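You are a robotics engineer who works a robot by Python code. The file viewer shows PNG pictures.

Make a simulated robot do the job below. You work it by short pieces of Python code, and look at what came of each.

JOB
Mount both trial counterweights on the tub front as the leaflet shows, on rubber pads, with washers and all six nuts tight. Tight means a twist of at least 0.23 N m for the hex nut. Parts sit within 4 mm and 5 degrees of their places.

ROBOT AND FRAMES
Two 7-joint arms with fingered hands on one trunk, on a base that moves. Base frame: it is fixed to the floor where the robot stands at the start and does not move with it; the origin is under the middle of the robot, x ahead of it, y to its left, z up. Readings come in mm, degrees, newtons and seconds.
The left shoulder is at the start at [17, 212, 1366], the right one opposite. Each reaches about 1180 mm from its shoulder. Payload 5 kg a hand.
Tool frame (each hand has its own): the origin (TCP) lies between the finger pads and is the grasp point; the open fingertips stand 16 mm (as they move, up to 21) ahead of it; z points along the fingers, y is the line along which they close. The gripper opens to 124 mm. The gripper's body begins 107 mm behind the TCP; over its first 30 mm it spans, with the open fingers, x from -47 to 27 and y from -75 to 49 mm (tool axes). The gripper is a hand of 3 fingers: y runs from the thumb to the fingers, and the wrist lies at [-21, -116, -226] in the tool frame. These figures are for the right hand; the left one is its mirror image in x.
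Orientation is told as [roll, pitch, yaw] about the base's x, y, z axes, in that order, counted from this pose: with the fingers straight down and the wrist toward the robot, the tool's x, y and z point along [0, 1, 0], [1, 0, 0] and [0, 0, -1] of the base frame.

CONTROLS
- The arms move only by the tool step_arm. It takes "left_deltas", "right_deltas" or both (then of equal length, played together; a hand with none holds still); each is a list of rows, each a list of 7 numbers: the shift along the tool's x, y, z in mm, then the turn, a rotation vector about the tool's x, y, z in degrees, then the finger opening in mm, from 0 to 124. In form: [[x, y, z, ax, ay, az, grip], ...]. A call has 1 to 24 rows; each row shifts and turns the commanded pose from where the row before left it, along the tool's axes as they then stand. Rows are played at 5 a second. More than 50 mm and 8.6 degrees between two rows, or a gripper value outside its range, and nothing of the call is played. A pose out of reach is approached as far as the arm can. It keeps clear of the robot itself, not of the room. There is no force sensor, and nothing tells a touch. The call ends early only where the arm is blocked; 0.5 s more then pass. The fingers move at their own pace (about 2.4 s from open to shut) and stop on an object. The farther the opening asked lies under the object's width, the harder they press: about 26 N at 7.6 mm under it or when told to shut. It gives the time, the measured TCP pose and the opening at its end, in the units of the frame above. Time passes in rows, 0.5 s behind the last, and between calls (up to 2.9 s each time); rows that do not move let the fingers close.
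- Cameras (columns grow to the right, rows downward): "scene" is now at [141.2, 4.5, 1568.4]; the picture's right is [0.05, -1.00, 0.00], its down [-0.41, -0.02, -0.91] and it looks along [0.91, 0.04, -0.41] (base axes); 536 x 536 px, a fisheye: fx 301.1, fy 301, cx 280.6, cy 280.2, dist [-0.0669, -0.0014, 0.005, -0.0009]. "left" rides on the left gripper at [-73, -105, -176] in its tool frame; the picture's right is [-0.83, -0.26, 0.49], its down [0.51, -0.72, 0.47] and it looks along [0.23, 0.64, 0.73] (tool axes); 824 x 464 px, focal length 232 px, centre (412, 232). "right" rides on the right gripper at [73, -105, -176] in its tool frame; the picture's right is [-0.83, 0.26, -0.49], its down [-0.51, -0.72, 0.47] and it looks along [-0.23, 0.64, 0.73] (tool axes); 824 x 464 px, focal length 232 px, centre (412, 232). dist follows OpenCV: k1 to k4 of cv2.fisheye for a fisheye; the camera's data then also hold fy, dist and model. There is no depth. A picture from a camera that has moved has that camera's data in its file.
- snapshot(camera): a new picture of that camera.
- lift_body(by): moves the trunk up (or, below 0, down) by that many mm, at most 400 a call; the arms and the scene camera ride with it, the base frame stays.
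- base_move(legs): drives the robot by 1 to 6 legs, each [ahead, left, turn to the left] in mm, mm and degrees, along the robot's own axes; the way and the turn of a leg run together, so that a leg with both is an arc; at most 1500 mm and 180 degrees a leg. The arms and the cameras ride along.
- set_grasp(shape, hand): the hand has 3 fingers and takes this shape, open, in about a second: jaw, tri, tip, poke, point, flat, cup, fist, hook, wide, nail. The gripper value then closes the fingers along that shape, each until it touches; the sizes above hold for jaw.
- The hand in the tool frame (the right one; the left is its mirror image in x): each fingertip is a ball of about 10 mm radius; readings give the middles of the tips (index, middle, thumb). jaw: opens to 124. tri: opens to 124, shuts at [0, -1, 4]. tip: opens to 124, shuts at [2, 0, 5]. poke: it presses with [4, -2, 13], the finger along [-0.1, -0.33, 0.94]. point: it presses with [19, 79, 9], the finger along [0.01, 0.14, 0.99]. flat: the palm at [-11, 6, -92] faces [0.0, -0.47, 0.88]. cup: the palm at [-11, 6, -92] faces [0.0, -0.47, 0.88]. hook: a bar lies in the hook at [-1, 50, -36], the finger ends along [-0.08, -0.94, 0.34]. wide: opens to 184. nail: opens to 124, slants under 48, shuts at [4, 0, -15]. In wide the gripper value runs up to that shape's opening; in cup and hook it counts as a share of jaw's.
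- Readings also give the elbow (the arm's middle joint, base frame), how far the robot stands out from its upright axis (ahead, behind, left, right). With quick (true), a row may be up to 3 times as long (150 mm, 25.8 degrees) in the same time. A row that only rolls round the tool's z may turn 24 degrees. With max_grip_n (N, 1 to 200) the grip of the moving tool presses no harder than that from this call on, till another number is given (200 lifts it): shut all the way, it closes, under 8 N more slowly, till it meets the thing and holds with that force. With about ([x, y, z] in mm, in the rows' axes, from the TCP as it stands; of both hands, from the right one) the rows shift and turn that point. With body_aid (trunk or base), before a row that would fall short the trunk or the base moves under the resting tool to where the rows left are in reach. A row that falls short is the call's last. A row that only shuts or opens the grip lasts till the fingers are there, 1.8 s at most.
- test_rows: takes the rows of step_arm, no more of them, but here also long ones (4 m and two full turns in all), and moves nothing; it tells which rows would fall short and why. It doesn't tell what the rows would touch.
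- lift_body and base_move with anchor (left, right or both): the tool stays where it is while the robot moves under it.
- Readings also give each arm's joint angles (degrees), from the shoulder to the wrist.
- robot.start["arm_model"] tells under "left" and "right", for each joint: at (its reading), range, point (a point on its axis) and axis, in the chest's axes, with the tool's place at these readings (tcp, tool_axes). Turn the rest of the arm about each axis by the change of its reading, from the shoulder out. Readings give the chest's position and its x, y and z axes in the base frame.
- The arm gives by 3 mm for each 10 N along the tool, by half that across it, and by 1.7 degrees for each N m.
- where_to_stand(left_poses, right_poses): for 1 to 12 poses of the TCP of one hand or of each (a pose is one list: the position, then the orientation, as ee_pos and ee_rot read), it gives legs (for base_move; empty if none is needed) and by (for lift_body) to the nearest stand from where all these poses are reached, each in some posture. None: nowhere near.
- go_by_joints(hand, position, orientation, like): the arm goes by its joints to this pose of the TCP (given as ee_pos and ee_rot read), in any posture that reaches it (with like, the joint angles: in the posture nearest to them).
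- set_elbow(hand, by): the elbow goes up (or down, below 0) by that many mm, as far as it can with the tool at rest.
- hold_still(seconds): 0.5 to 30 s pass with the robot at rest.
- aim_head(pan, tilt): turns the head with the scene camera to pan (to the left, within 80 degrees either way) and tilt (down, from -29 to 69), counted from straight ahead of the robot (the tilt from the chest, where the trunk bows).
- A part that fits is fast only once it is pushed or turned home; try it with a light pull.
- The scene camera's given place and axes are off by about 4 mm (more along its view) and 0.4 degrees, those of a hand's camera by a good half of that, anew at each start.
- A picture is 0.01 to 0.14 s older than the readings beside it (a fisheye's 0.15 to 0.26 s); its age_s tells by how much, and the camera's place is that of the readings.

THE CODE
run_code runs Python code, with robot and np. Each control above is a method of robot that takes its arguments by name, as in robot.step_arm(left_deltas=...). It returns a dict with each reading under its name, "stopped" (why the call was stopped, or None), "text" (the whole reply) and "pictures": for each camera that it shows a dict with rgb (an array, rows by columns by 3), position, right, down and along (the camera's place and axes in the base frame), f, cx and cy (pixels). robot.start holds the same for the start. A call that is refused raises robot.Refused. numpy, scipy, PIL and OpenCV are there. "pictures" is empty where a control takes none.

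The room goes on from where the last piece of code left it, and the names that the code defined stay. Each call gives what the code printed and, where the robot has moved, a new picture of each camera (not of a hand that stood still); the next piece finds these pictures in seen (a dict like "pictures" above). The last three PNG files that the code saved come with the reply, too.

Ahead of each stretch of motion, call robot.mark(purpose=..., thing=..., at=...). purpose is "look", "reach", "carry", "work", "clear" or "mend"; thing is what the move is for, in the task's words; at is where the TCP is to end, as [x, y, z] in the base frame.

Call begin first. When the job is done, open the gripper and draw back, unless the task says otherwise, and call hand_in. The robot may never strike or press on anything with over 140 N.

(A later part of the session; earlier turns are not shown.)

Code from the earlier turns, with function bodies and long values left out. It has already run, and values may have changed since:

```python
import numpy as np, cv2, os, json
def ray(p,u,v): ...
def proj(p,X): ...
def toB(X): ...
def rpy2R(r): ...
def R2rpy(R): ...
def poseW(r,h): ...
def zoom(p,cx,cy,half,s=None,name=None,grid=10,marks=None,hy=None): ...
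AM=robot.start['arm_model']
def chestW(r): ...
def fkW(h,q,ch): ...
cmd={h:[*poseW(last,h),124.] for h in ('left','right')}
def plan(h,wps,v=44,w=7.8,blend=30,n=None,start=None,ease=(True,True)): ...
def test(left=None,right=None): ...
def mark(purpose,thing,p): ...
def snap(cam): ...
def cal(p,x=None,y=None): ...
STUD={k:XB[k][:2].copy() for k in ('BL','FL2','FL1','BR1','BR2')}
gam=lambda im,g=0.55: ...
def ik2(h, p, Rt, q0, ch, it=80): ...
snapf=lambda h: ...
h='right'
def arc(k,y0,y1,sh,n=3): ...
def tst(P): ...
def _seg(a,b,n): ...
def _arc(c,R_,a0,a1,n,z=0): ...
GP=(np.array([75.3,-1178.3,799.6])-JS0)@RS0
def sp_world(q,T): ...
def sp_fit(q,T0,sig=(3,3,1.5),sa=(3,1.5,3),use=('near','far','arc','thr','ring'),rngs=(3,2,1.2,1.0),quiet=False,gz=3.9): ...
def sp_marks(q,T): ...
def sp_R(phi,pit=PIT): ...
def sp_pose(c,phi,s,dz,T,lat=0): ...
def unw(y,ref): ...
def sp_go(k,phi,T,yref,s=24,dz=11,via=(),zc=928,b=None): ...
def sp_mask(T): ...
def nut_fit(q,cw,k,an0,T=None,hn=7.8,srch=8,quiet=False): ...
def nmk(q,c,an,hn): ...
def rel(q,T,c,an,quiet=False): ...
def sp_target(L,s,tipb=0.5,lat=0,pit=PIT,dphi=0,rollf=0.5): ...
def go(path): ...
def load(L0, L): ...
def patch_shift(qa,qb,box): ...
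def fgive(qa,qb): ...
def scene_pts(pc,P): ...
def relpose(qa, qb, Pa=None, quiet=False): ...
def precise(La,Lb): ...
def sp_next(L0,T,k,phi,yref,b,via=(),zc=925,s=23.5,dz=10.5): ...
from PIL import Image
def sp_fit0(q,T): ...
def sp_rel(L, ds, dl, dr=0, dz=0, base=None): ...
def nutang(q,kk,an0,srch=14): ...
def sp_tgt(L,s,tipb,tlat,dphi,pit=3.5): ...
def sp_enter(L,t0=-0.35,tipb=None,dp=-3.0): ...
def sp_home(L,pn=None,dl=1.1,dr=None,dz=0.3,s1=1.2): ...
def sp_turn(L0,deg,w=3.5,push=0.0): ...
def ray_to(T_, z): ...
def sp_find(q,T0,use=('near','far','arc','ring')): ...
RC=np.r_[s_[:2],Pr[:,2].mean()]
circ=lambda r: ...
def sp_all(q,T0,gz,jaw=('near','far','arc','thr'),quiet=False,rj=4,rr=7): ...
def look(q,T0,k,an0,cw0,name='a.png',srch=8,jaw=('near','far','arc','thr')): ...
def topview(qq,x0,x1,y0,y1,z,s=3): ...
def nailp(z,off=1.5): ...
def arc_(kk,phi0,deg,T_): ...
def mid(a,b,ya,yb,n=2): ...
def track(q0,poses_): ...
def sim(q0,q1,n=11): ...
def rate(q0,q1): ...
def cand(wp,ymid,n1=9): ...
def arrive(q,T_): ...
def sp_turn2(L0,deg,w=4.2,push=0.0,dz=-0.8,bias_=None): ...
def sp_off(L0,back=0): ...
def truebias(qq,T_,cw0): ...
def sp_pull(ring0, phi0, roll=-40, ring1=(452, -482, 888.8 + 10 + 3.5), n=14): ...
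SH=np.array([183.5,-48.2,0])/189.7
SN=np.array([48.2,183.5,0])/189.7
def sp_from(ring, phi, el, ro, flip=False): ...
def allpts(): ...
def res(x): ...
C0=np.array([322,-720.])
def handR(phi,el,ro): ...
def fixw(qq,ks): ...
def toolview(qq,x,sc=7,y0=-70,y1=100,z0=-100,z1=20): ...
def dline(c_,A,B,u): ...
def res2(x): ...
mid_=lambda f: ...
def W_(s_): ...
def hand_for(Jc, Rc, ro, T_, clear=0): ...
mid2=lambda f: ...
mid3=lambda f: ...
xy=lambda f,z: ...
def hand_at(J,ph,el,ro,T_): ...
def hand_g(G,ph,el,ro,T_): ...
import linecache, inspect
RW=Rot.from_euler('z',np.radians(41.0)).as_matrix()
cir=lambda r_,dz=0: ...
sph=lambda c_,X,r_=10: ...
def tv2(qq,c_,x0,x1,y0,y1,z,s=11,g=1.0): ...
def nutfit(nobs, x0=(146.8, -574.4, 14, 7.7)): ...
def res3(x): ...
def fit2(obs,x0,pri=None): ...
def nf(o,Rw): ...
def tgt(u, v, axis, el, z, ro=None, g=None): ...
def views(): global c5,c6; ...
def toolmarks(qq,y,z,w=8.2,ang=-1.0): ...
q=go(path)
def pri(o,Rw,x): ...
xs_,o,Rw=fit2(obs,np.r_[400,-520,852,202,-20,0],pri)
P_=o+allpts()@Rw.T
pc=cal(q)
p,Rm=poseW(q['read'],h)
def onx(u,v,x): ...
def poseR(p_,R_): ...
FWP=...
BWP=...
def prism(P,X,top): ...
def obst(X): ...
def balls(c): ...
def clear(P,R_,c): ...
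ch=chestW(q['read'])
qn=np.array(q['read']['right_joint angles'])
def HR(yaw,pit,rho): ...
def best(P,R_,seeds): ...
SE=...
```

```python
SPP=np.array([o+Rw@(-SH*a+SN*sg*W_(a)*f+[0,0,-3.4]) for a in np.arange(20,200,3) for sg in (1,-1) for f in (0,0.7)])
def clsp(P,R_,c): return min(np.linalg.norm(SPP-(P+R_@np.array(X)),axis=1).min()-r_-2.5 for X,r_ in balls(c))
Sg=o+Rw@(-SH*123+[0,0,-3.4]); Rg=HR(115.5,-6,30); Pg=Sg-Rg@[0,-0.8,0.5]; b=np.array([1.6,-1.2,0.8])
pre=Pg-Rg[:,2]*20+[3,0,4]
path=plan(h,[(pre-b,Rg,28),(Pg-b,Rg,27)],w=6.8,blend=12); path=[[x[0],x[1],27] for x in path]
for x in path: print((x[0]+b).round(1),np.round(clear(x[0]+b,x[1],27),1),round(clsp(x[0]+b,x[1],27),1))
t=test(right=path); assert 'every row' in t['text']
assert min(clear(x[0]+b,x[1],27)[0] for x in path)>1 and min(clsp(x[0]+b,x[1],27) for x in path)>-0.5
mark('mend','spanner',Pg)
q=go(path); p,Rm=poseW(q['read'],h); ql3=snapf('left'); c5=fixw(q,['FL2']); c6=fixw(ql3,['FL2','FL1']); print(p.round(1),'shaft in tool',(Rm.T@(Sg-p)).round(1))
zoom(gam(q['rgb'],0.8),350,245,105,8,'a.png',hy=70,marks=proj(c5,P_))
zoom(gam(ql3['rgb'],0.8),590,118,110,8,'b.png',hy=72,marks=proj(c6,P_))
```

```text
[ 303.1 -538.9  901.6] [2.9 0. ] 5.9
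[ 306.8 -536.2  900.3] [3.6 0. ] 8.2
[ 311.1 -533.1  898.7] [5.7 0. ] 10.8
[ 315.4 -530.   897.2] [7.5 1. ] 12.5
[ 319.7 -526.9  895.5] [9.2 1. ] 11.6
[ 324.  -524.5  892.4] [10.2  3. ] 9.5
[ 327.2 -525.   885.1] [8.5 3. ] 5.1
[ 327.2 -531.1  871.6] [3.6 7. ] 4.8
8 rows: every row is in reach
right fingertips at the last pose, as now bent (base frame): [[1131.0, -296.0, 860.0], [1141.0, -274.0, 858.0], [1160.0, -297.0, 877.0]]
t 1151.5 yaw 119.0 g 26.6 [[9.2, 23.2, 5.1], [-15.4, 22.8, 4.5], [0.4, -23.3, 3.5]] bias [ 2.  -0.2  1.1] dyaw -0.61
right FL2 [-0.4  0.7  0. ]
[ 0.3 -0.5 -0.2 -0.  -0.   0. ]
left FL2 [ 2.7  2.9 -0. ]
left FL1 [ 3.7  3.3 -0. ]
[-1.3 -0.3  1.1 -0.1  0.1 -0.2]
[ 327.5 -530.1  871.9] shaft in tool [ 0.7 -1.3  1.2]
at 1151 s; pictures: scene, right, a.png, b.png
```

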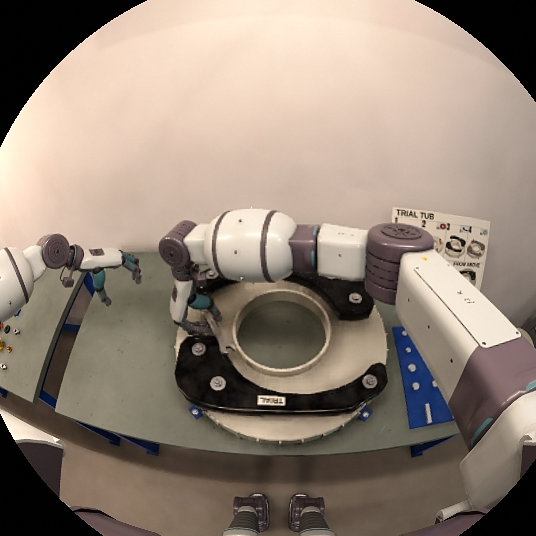

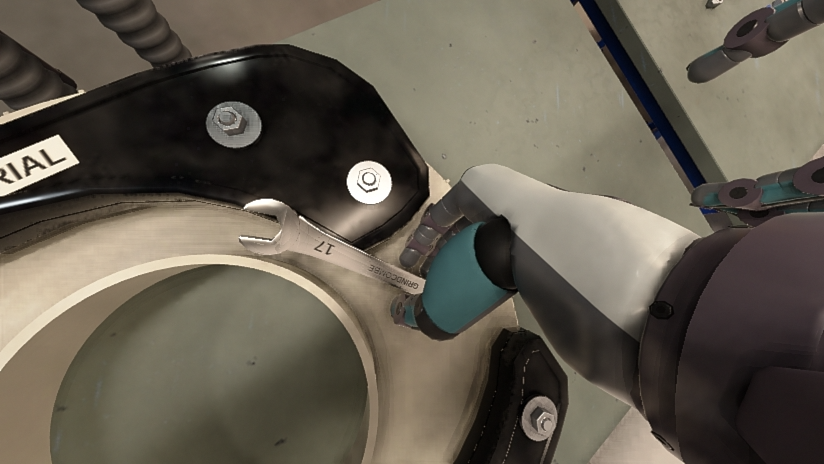

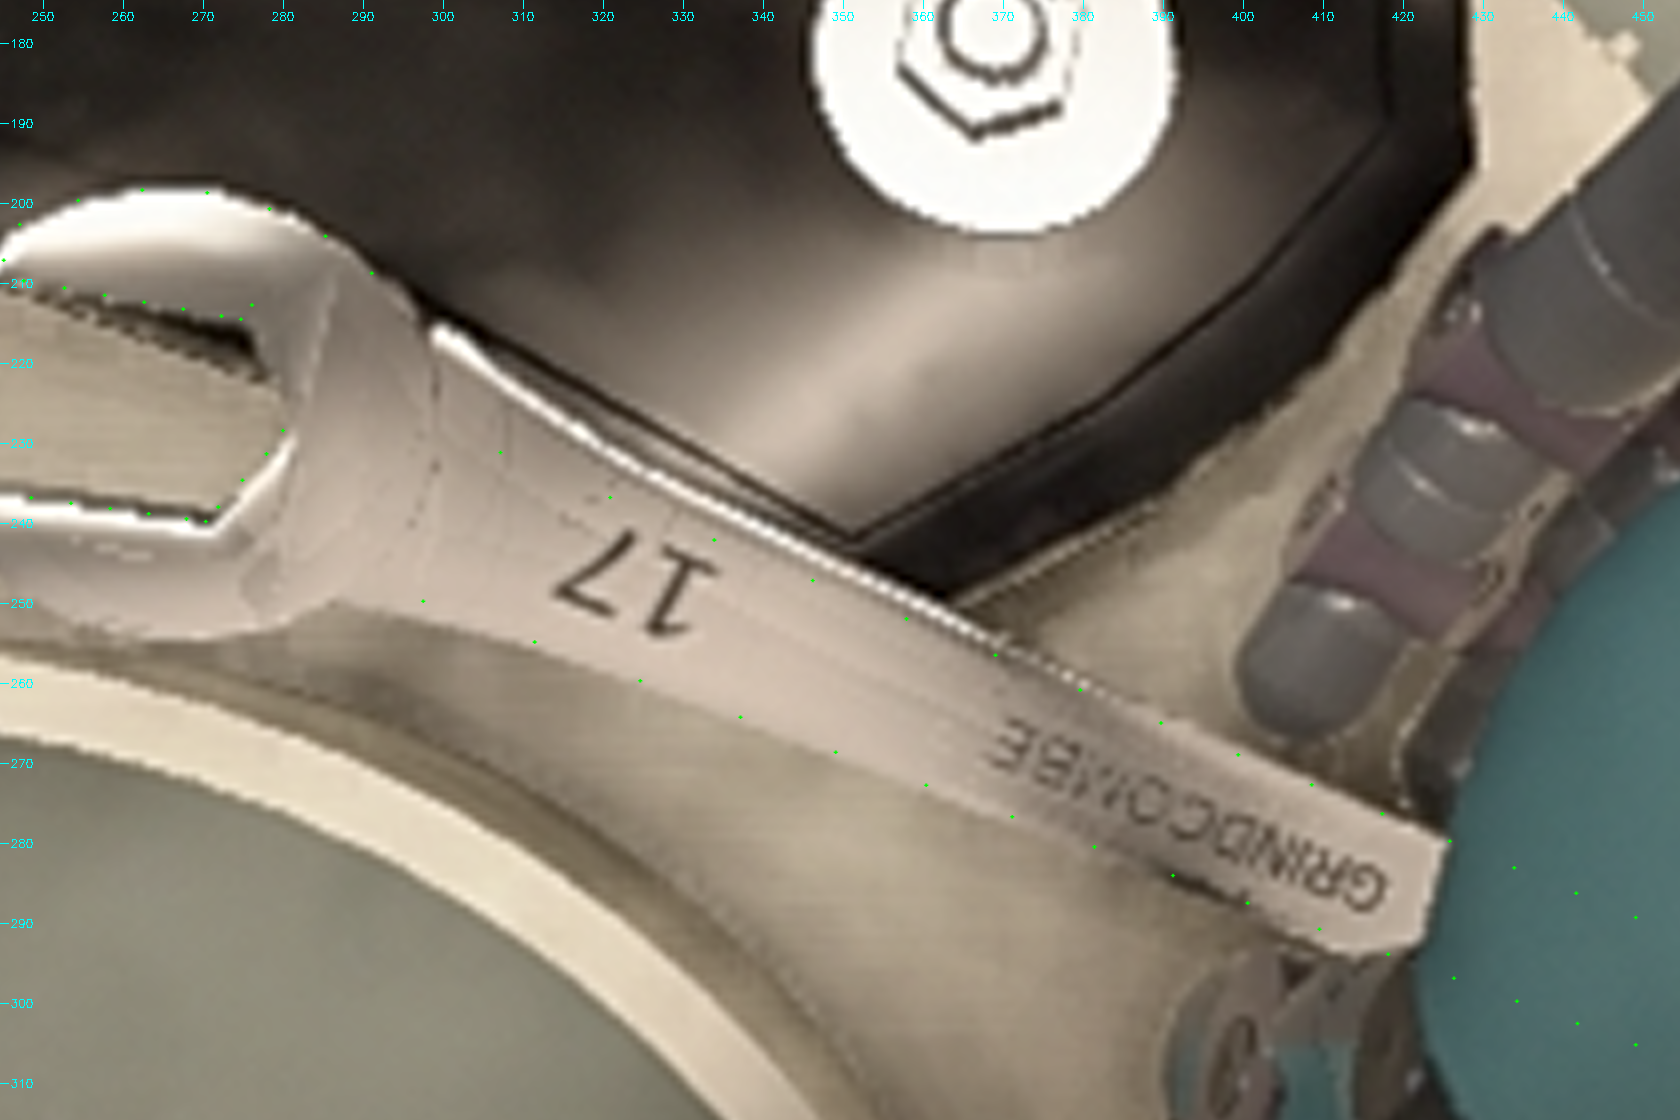

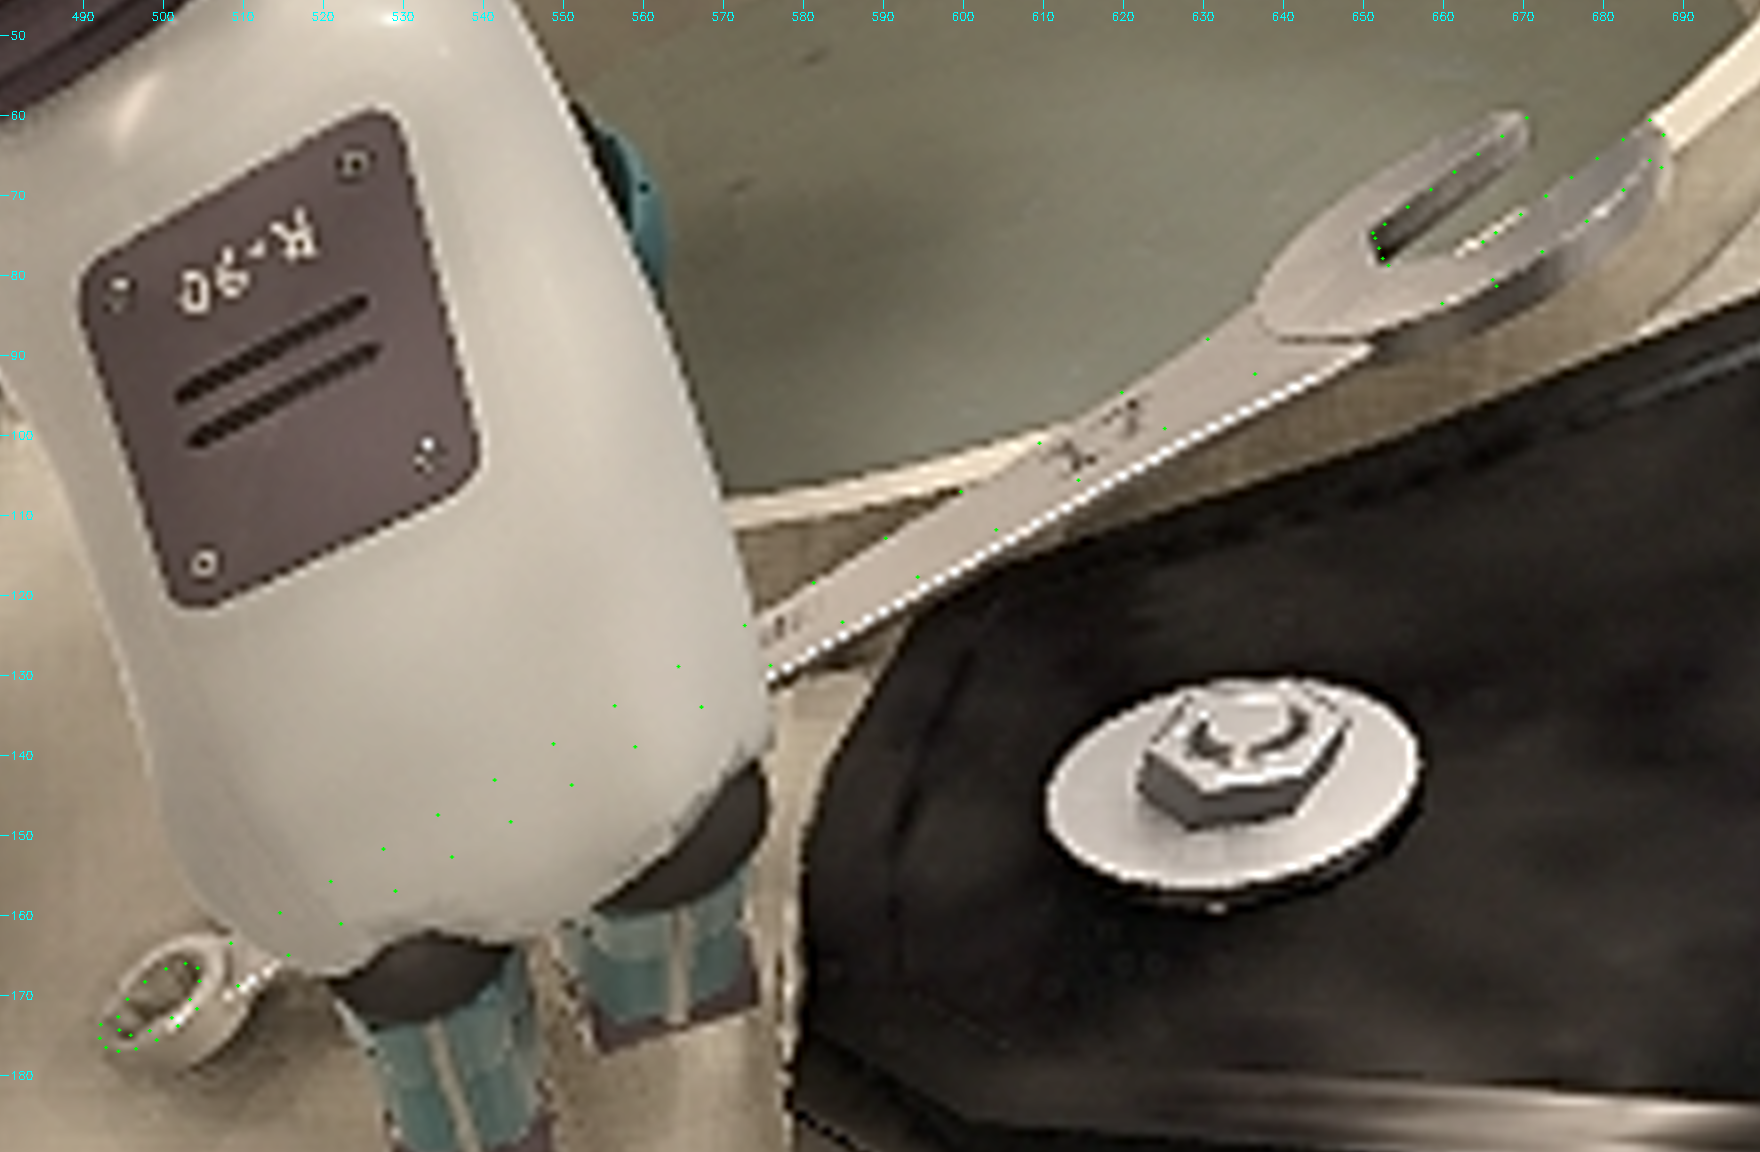

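```python
import inspect, linecache
qs=snap('scene'); Image.fromarray(cv2.resize(qs['rgb'],None,fx=2,fy=2,interpolation=cv2.INTER_CUBIC)).save('a.png')
Image.fromarray(cv2.resize(gam(q['rgb'],0.8),None,fx=2,fy=2,interpolation=cv2.INTER_CUBIC)).save('b.png')
Image.fromarray(cv2.resize(gam(ql3['rgb'],0.8),None,fx=2,fy=2,interpolation=cv2.INTER_CUBIC)).save('c.png')
print(SH,SN,RC,GP,xs_)
print(Rg.round(2)); print(Rw.round(2), o)
print(q['read']['right_joint angles'])
```

```text
[ 1.  -0.3  0. ] [0.3 1.  0. ] [-183.5   48.2    1.5] [-83.5  21.   -3.2] [ 383.2 -498.5  855.3  212.   -18.1  -13.5]
[[-0.9 -0.4  0.1]
 [-0.4  0.8 -0.5]
 [ 0.1 -0.5 -0.9]]
[[-0.7  0.6  0.4]
 [-0.7 -0.7 -0. ]
 [ 0.2 -0.3  0.9]] [ 229.8 -594.1  913. ]
[79.1, 2.7, -94.3, 76.9, 80.2, -78.6, -39.4]
at 1151 s; pictures: a.png, b.png, c.png
```

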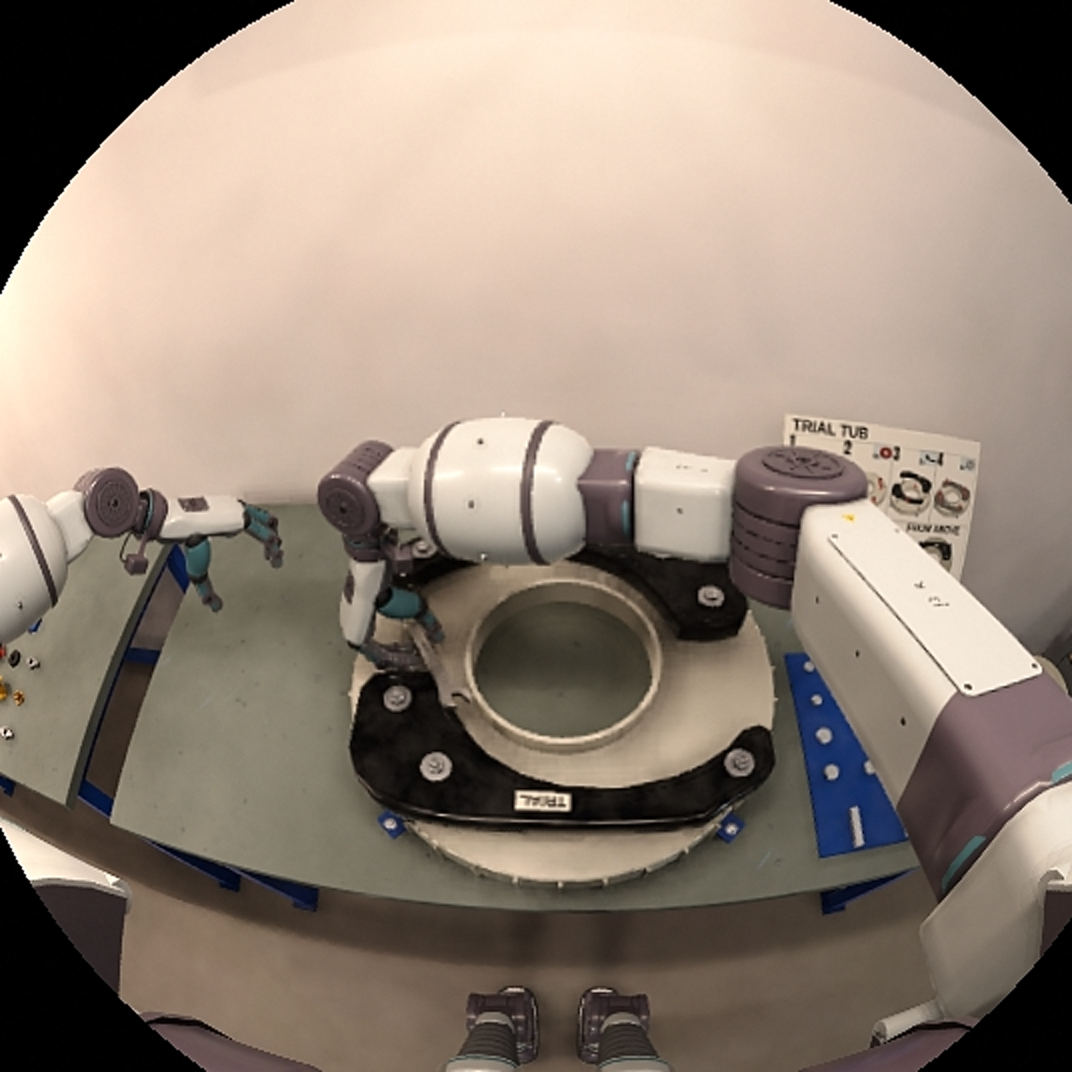

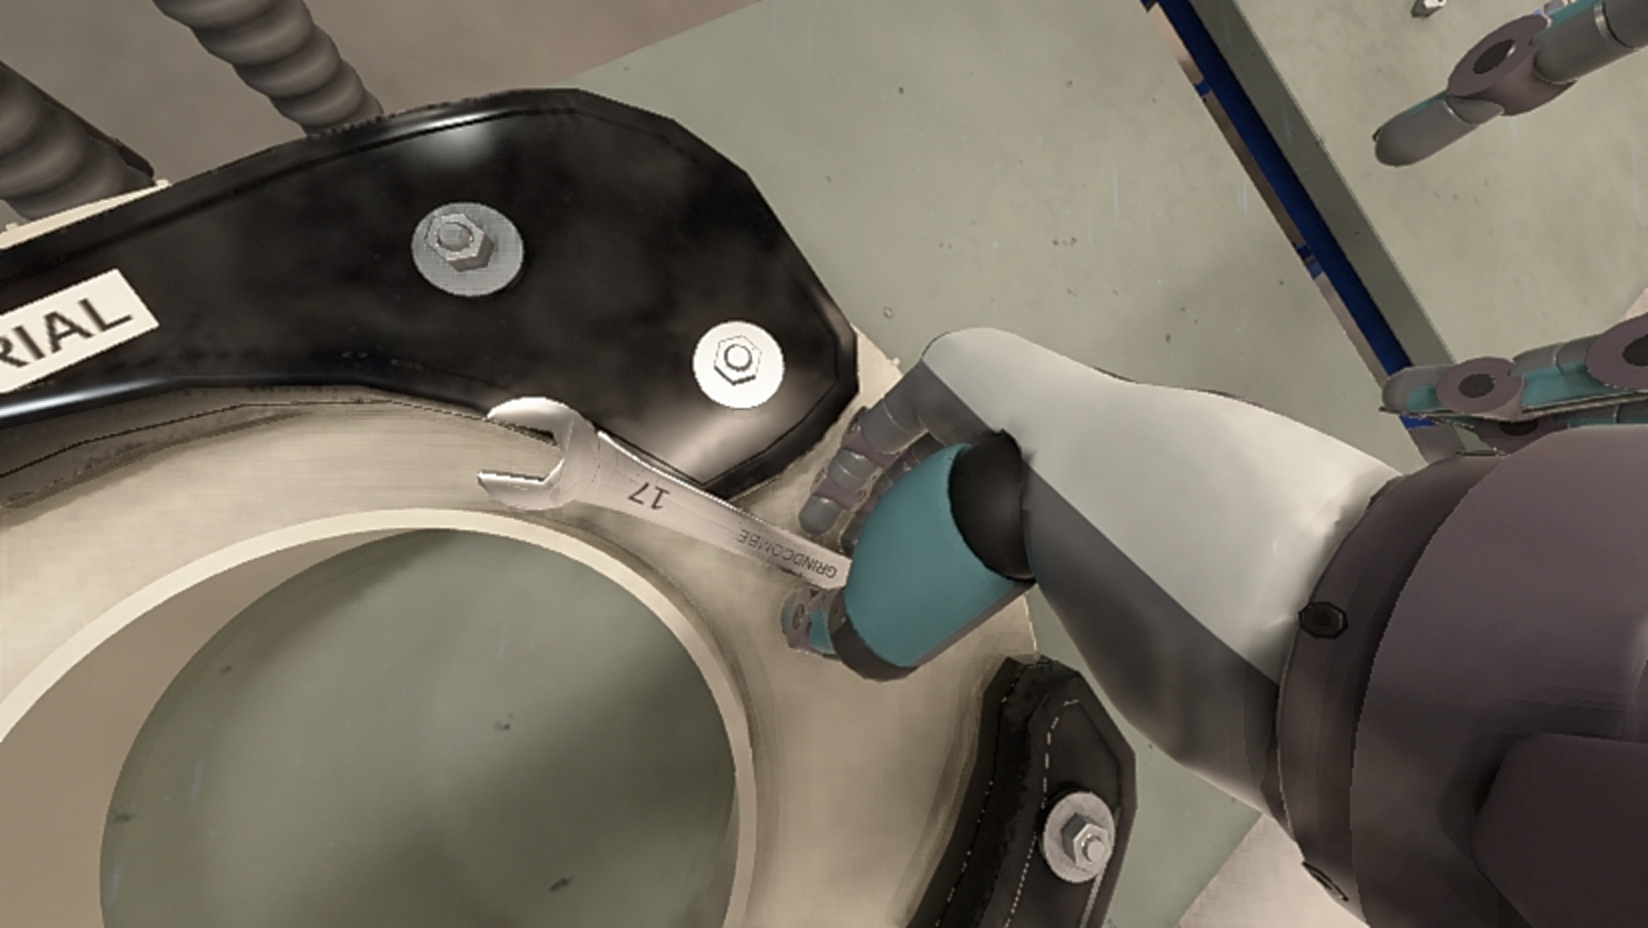

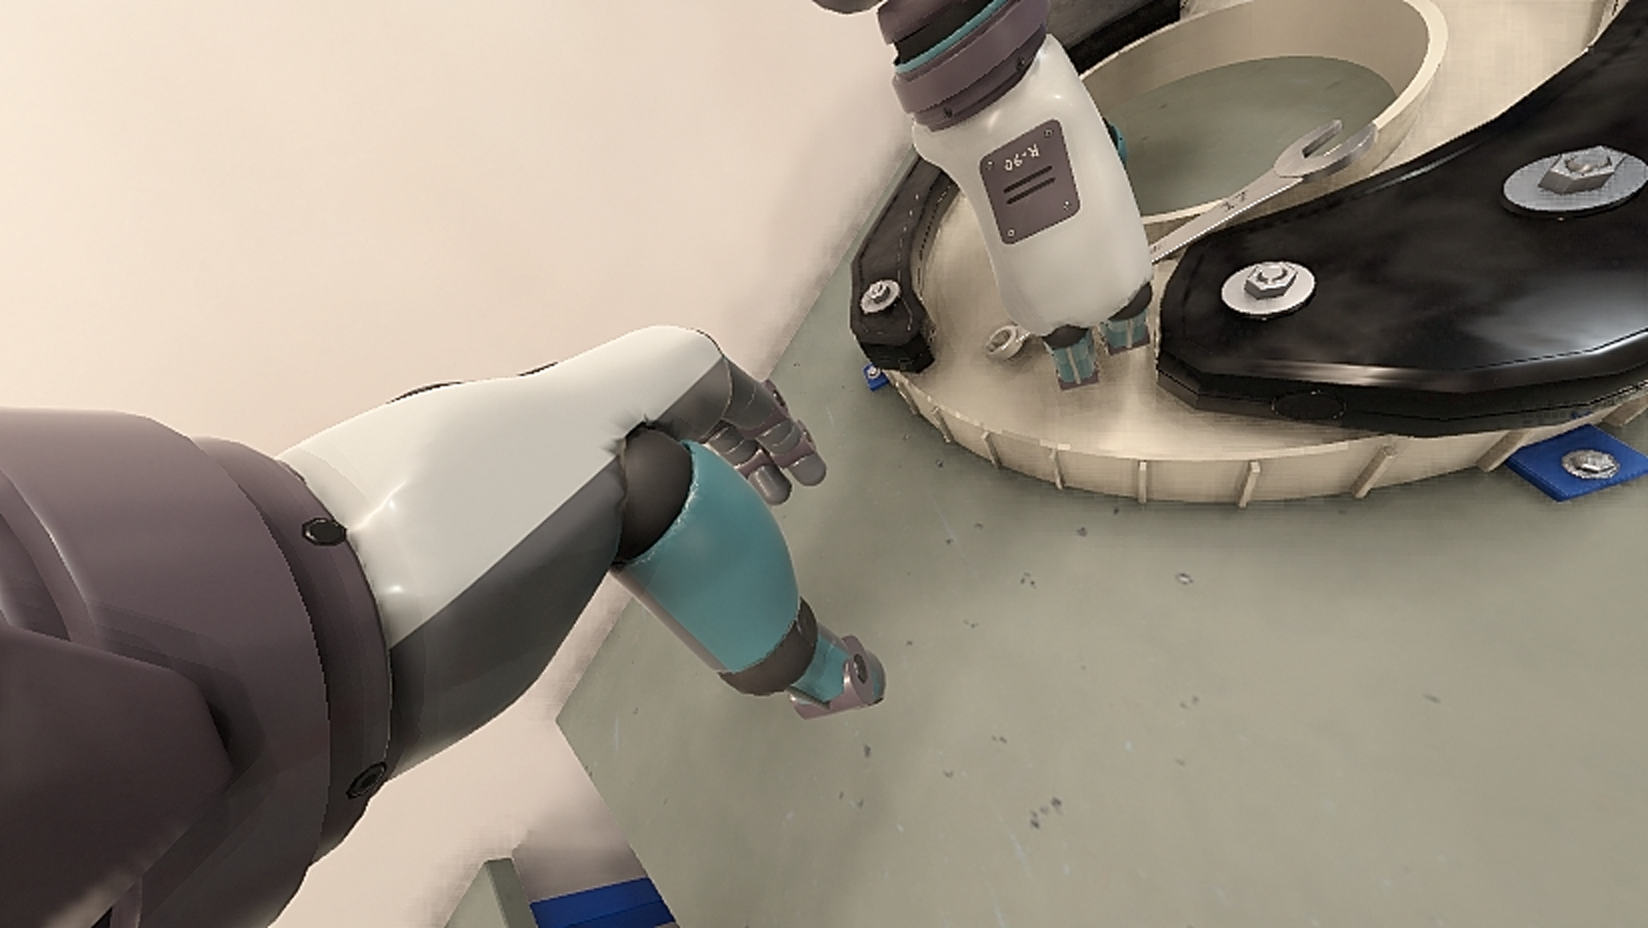

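```python
mark('mend','spanner',Pg)
c0=cmd[h]
q=go([[c0[0],c0[1],g_] for g_ in (20,14,10,7.5)]); p,Rm=poseW(q['read'],h); ql3=snapf('left'); c5=fixw(q,['FL2']); c6=fixw(ql3,['FL2','FL1'])
zoom(gam(q['rgb'],0.8),350,245,125,7,'a.png',hy=75,marks=proj(c5,P_))
zoom(gam(ql3['rgb'],0.8),590,118,110,8,'b.png',hy=72,marks=proj(c6,P_))
```

```text
t 1154.0 yaw 119.0 g 8.5 [[9.0, 11.7, 3.7], [-16.3, 13.7, 5.1], [0.0, -11.3, 3.3]] bias [2.6 0.  0.9] dyaw -0.65
right FL2 [-0.   0.1  0. ]
[ 0.  -0.1 -0.  -0.  -0.   0. ]
left FL2 [ 1.9  2.7 -0. ]
left FL1 [ 2.7  2.9 -0. ]
[-0.9 -0.5  0.9 -0.1  0.1 -0.2]
at 1154 s; pictures: scene, right, a.png, b.png
```

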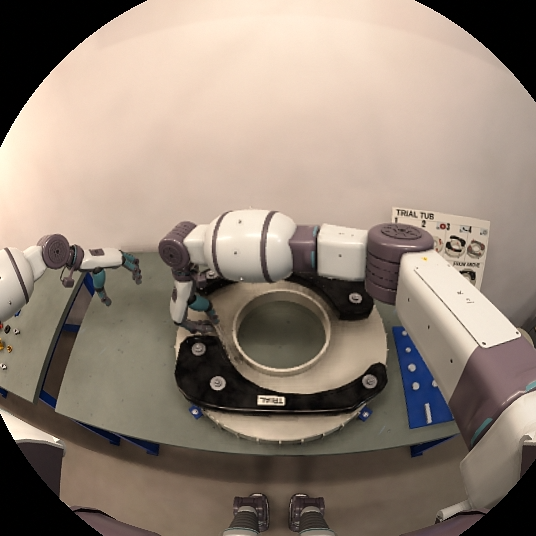

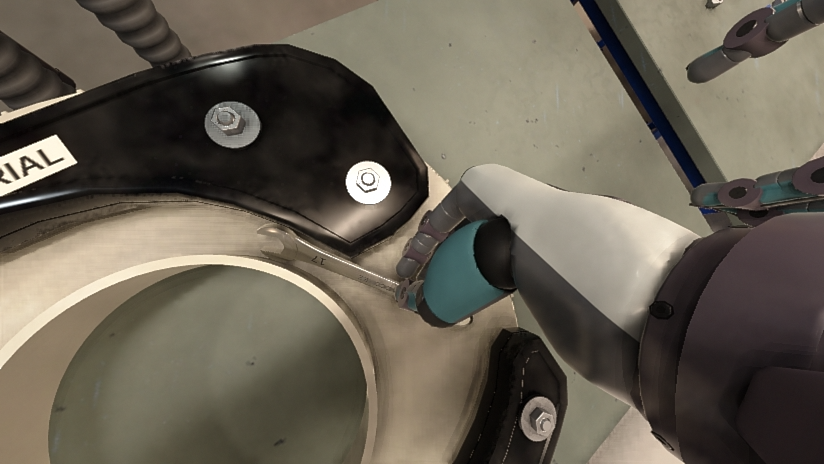

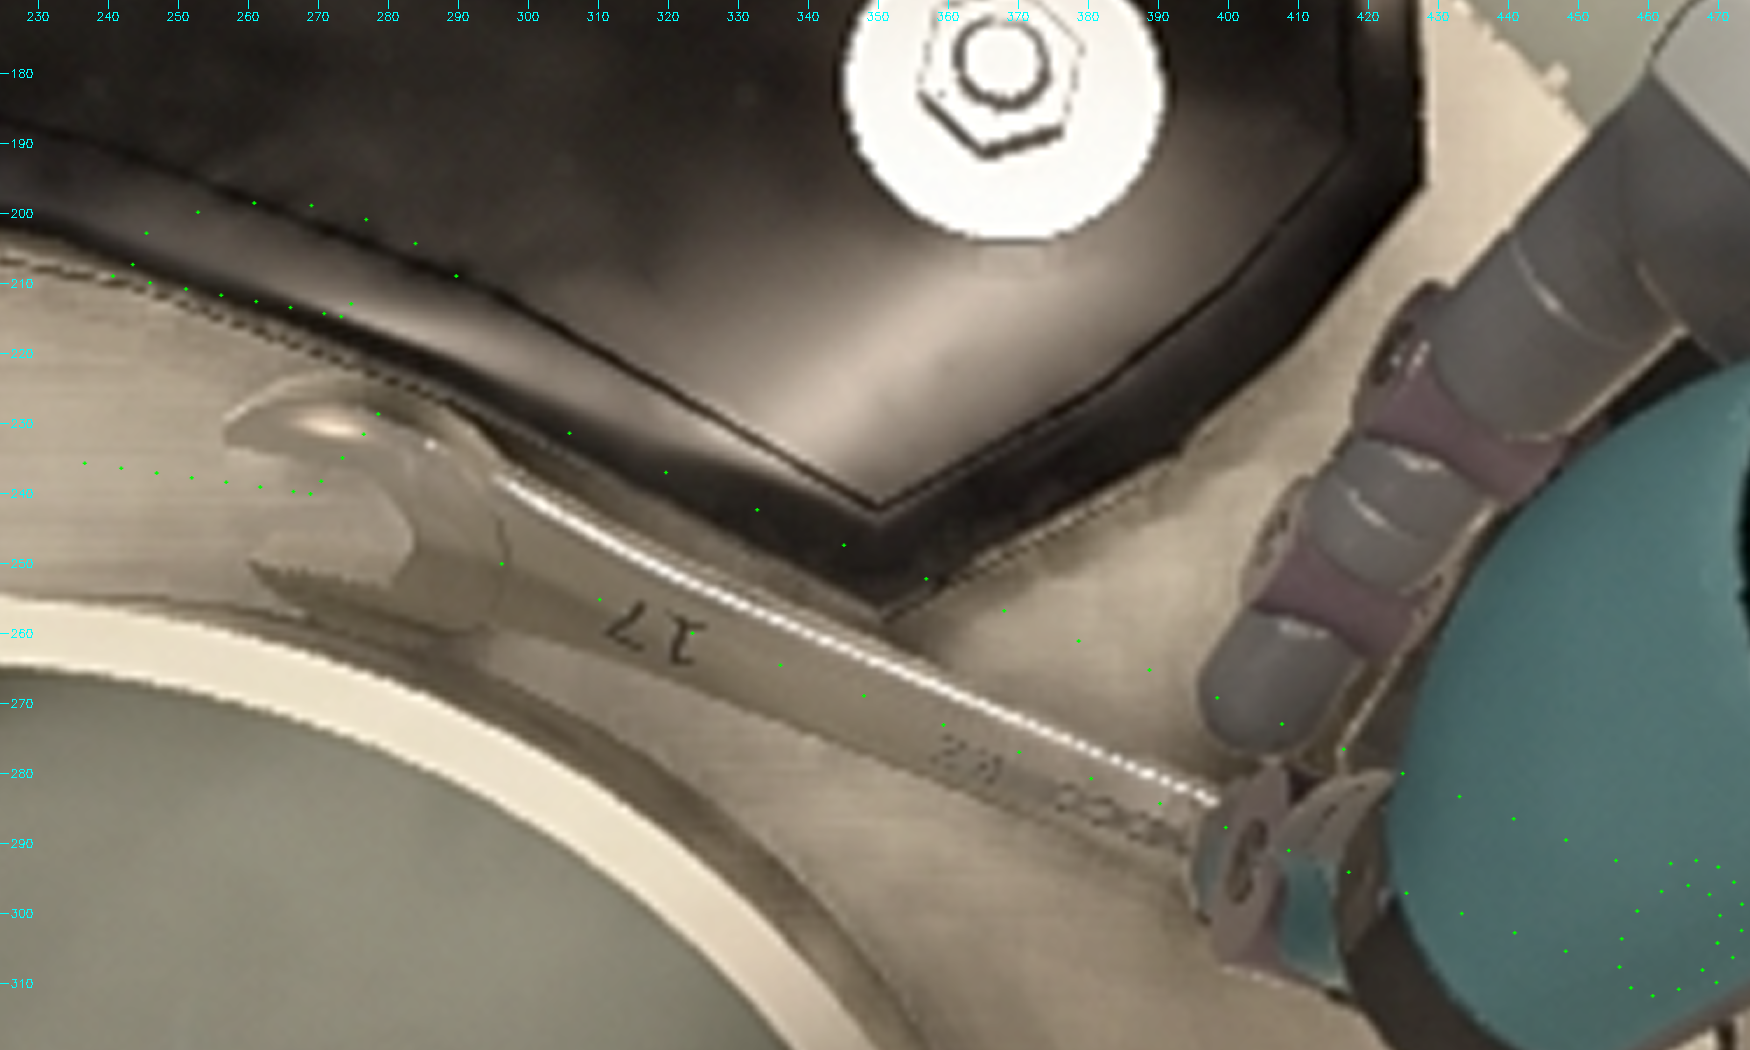

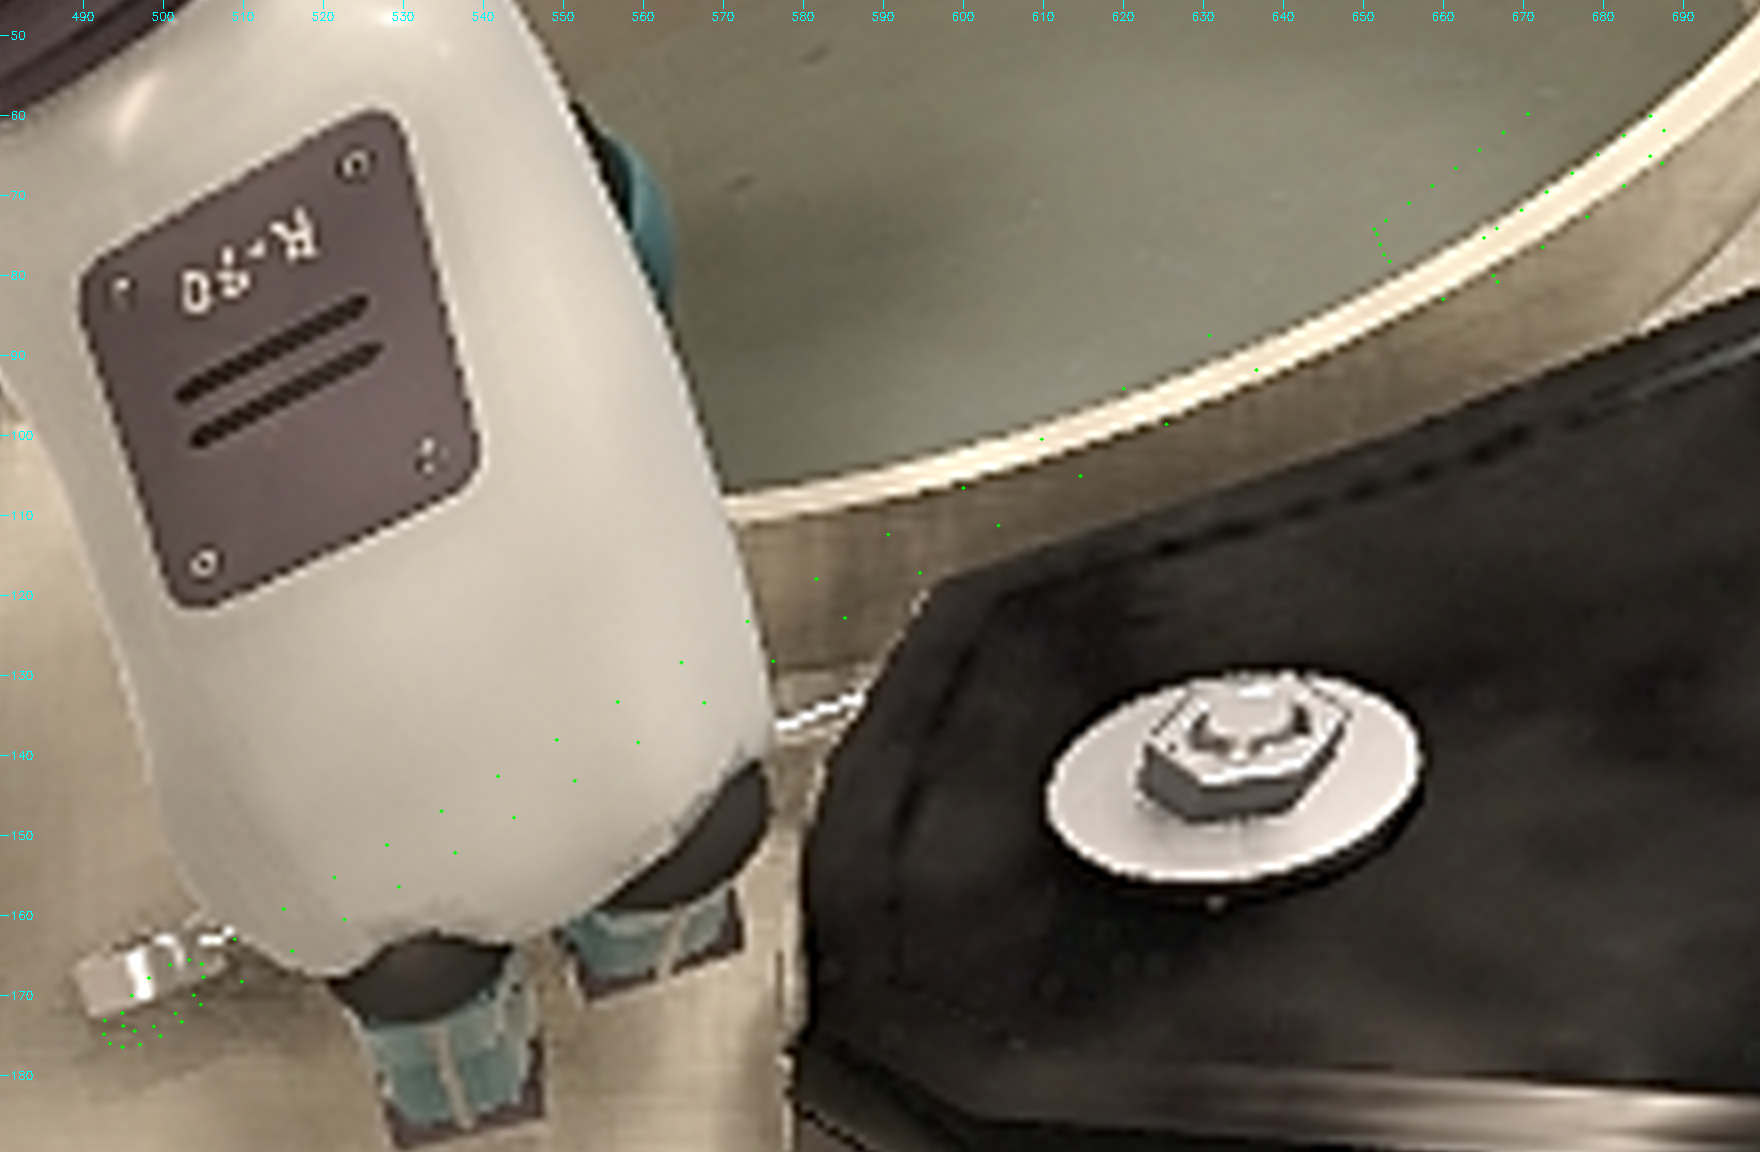

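```python
zoom(gam(q['rgb'],0.9),300,250,50,18,'a.png',hy=34)
zoom(gam(q['rgb'],0.9),430,295,60,15,'b.png',hy=40)
zoom(gam(ql3['rgb'],0.9),540,155,60,15,'c.png',hy=36)
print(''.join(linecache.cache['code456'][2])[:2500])
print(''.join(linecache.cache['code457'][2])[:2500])
```

```text
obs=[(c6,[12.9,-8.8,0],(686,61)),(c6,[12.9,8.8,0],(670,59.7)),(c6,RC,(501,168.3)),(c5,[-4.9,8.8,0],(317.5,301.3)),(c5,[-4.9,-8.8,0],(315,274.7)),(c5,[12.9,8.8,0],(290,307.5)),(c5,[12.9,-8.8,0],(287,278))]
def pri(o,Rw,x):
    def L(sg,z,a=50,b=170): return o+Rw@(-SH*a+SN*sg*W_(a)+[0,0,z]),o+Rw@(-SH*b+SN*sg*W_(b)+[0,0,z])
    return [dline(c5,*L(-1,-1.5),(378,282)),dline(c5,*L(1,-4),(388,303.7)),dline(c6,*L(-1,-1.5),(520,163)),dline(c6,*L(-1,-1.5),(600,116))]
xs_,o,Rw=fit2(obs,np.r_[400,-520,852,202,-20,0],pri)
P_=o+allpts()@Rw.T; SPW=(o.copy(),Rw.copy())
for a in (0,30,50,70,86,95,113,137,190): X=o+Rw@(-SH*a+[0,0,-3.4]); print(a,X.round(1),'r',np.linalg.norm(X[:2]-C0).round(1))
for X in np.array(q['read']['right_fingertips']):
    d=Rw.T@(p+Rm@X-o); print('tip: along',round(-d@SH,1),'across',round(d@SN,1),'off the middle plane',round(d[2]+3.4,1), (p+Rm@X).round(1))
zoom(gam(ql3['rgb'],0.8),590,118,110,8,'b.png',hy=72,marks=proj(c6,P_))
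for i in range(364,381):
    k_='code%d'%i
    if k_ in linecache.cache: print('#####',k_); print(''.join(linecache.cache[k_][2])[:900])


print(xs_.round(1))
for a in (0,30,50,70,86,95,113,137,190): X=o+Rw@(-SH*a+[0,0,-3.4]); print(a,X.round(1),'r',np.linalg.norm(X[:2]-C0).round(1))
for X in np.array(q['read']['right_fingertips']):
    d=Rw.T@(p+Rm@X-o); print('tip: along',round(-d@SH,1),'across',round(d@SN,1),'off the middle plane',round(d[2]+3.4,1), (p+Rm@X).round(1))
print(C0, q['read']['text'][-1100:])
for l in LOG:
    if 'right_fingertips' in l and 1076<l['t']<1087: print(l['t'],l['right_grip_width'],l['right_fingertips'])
at 1154 s; pictures: a.png, b.png, c.png
```

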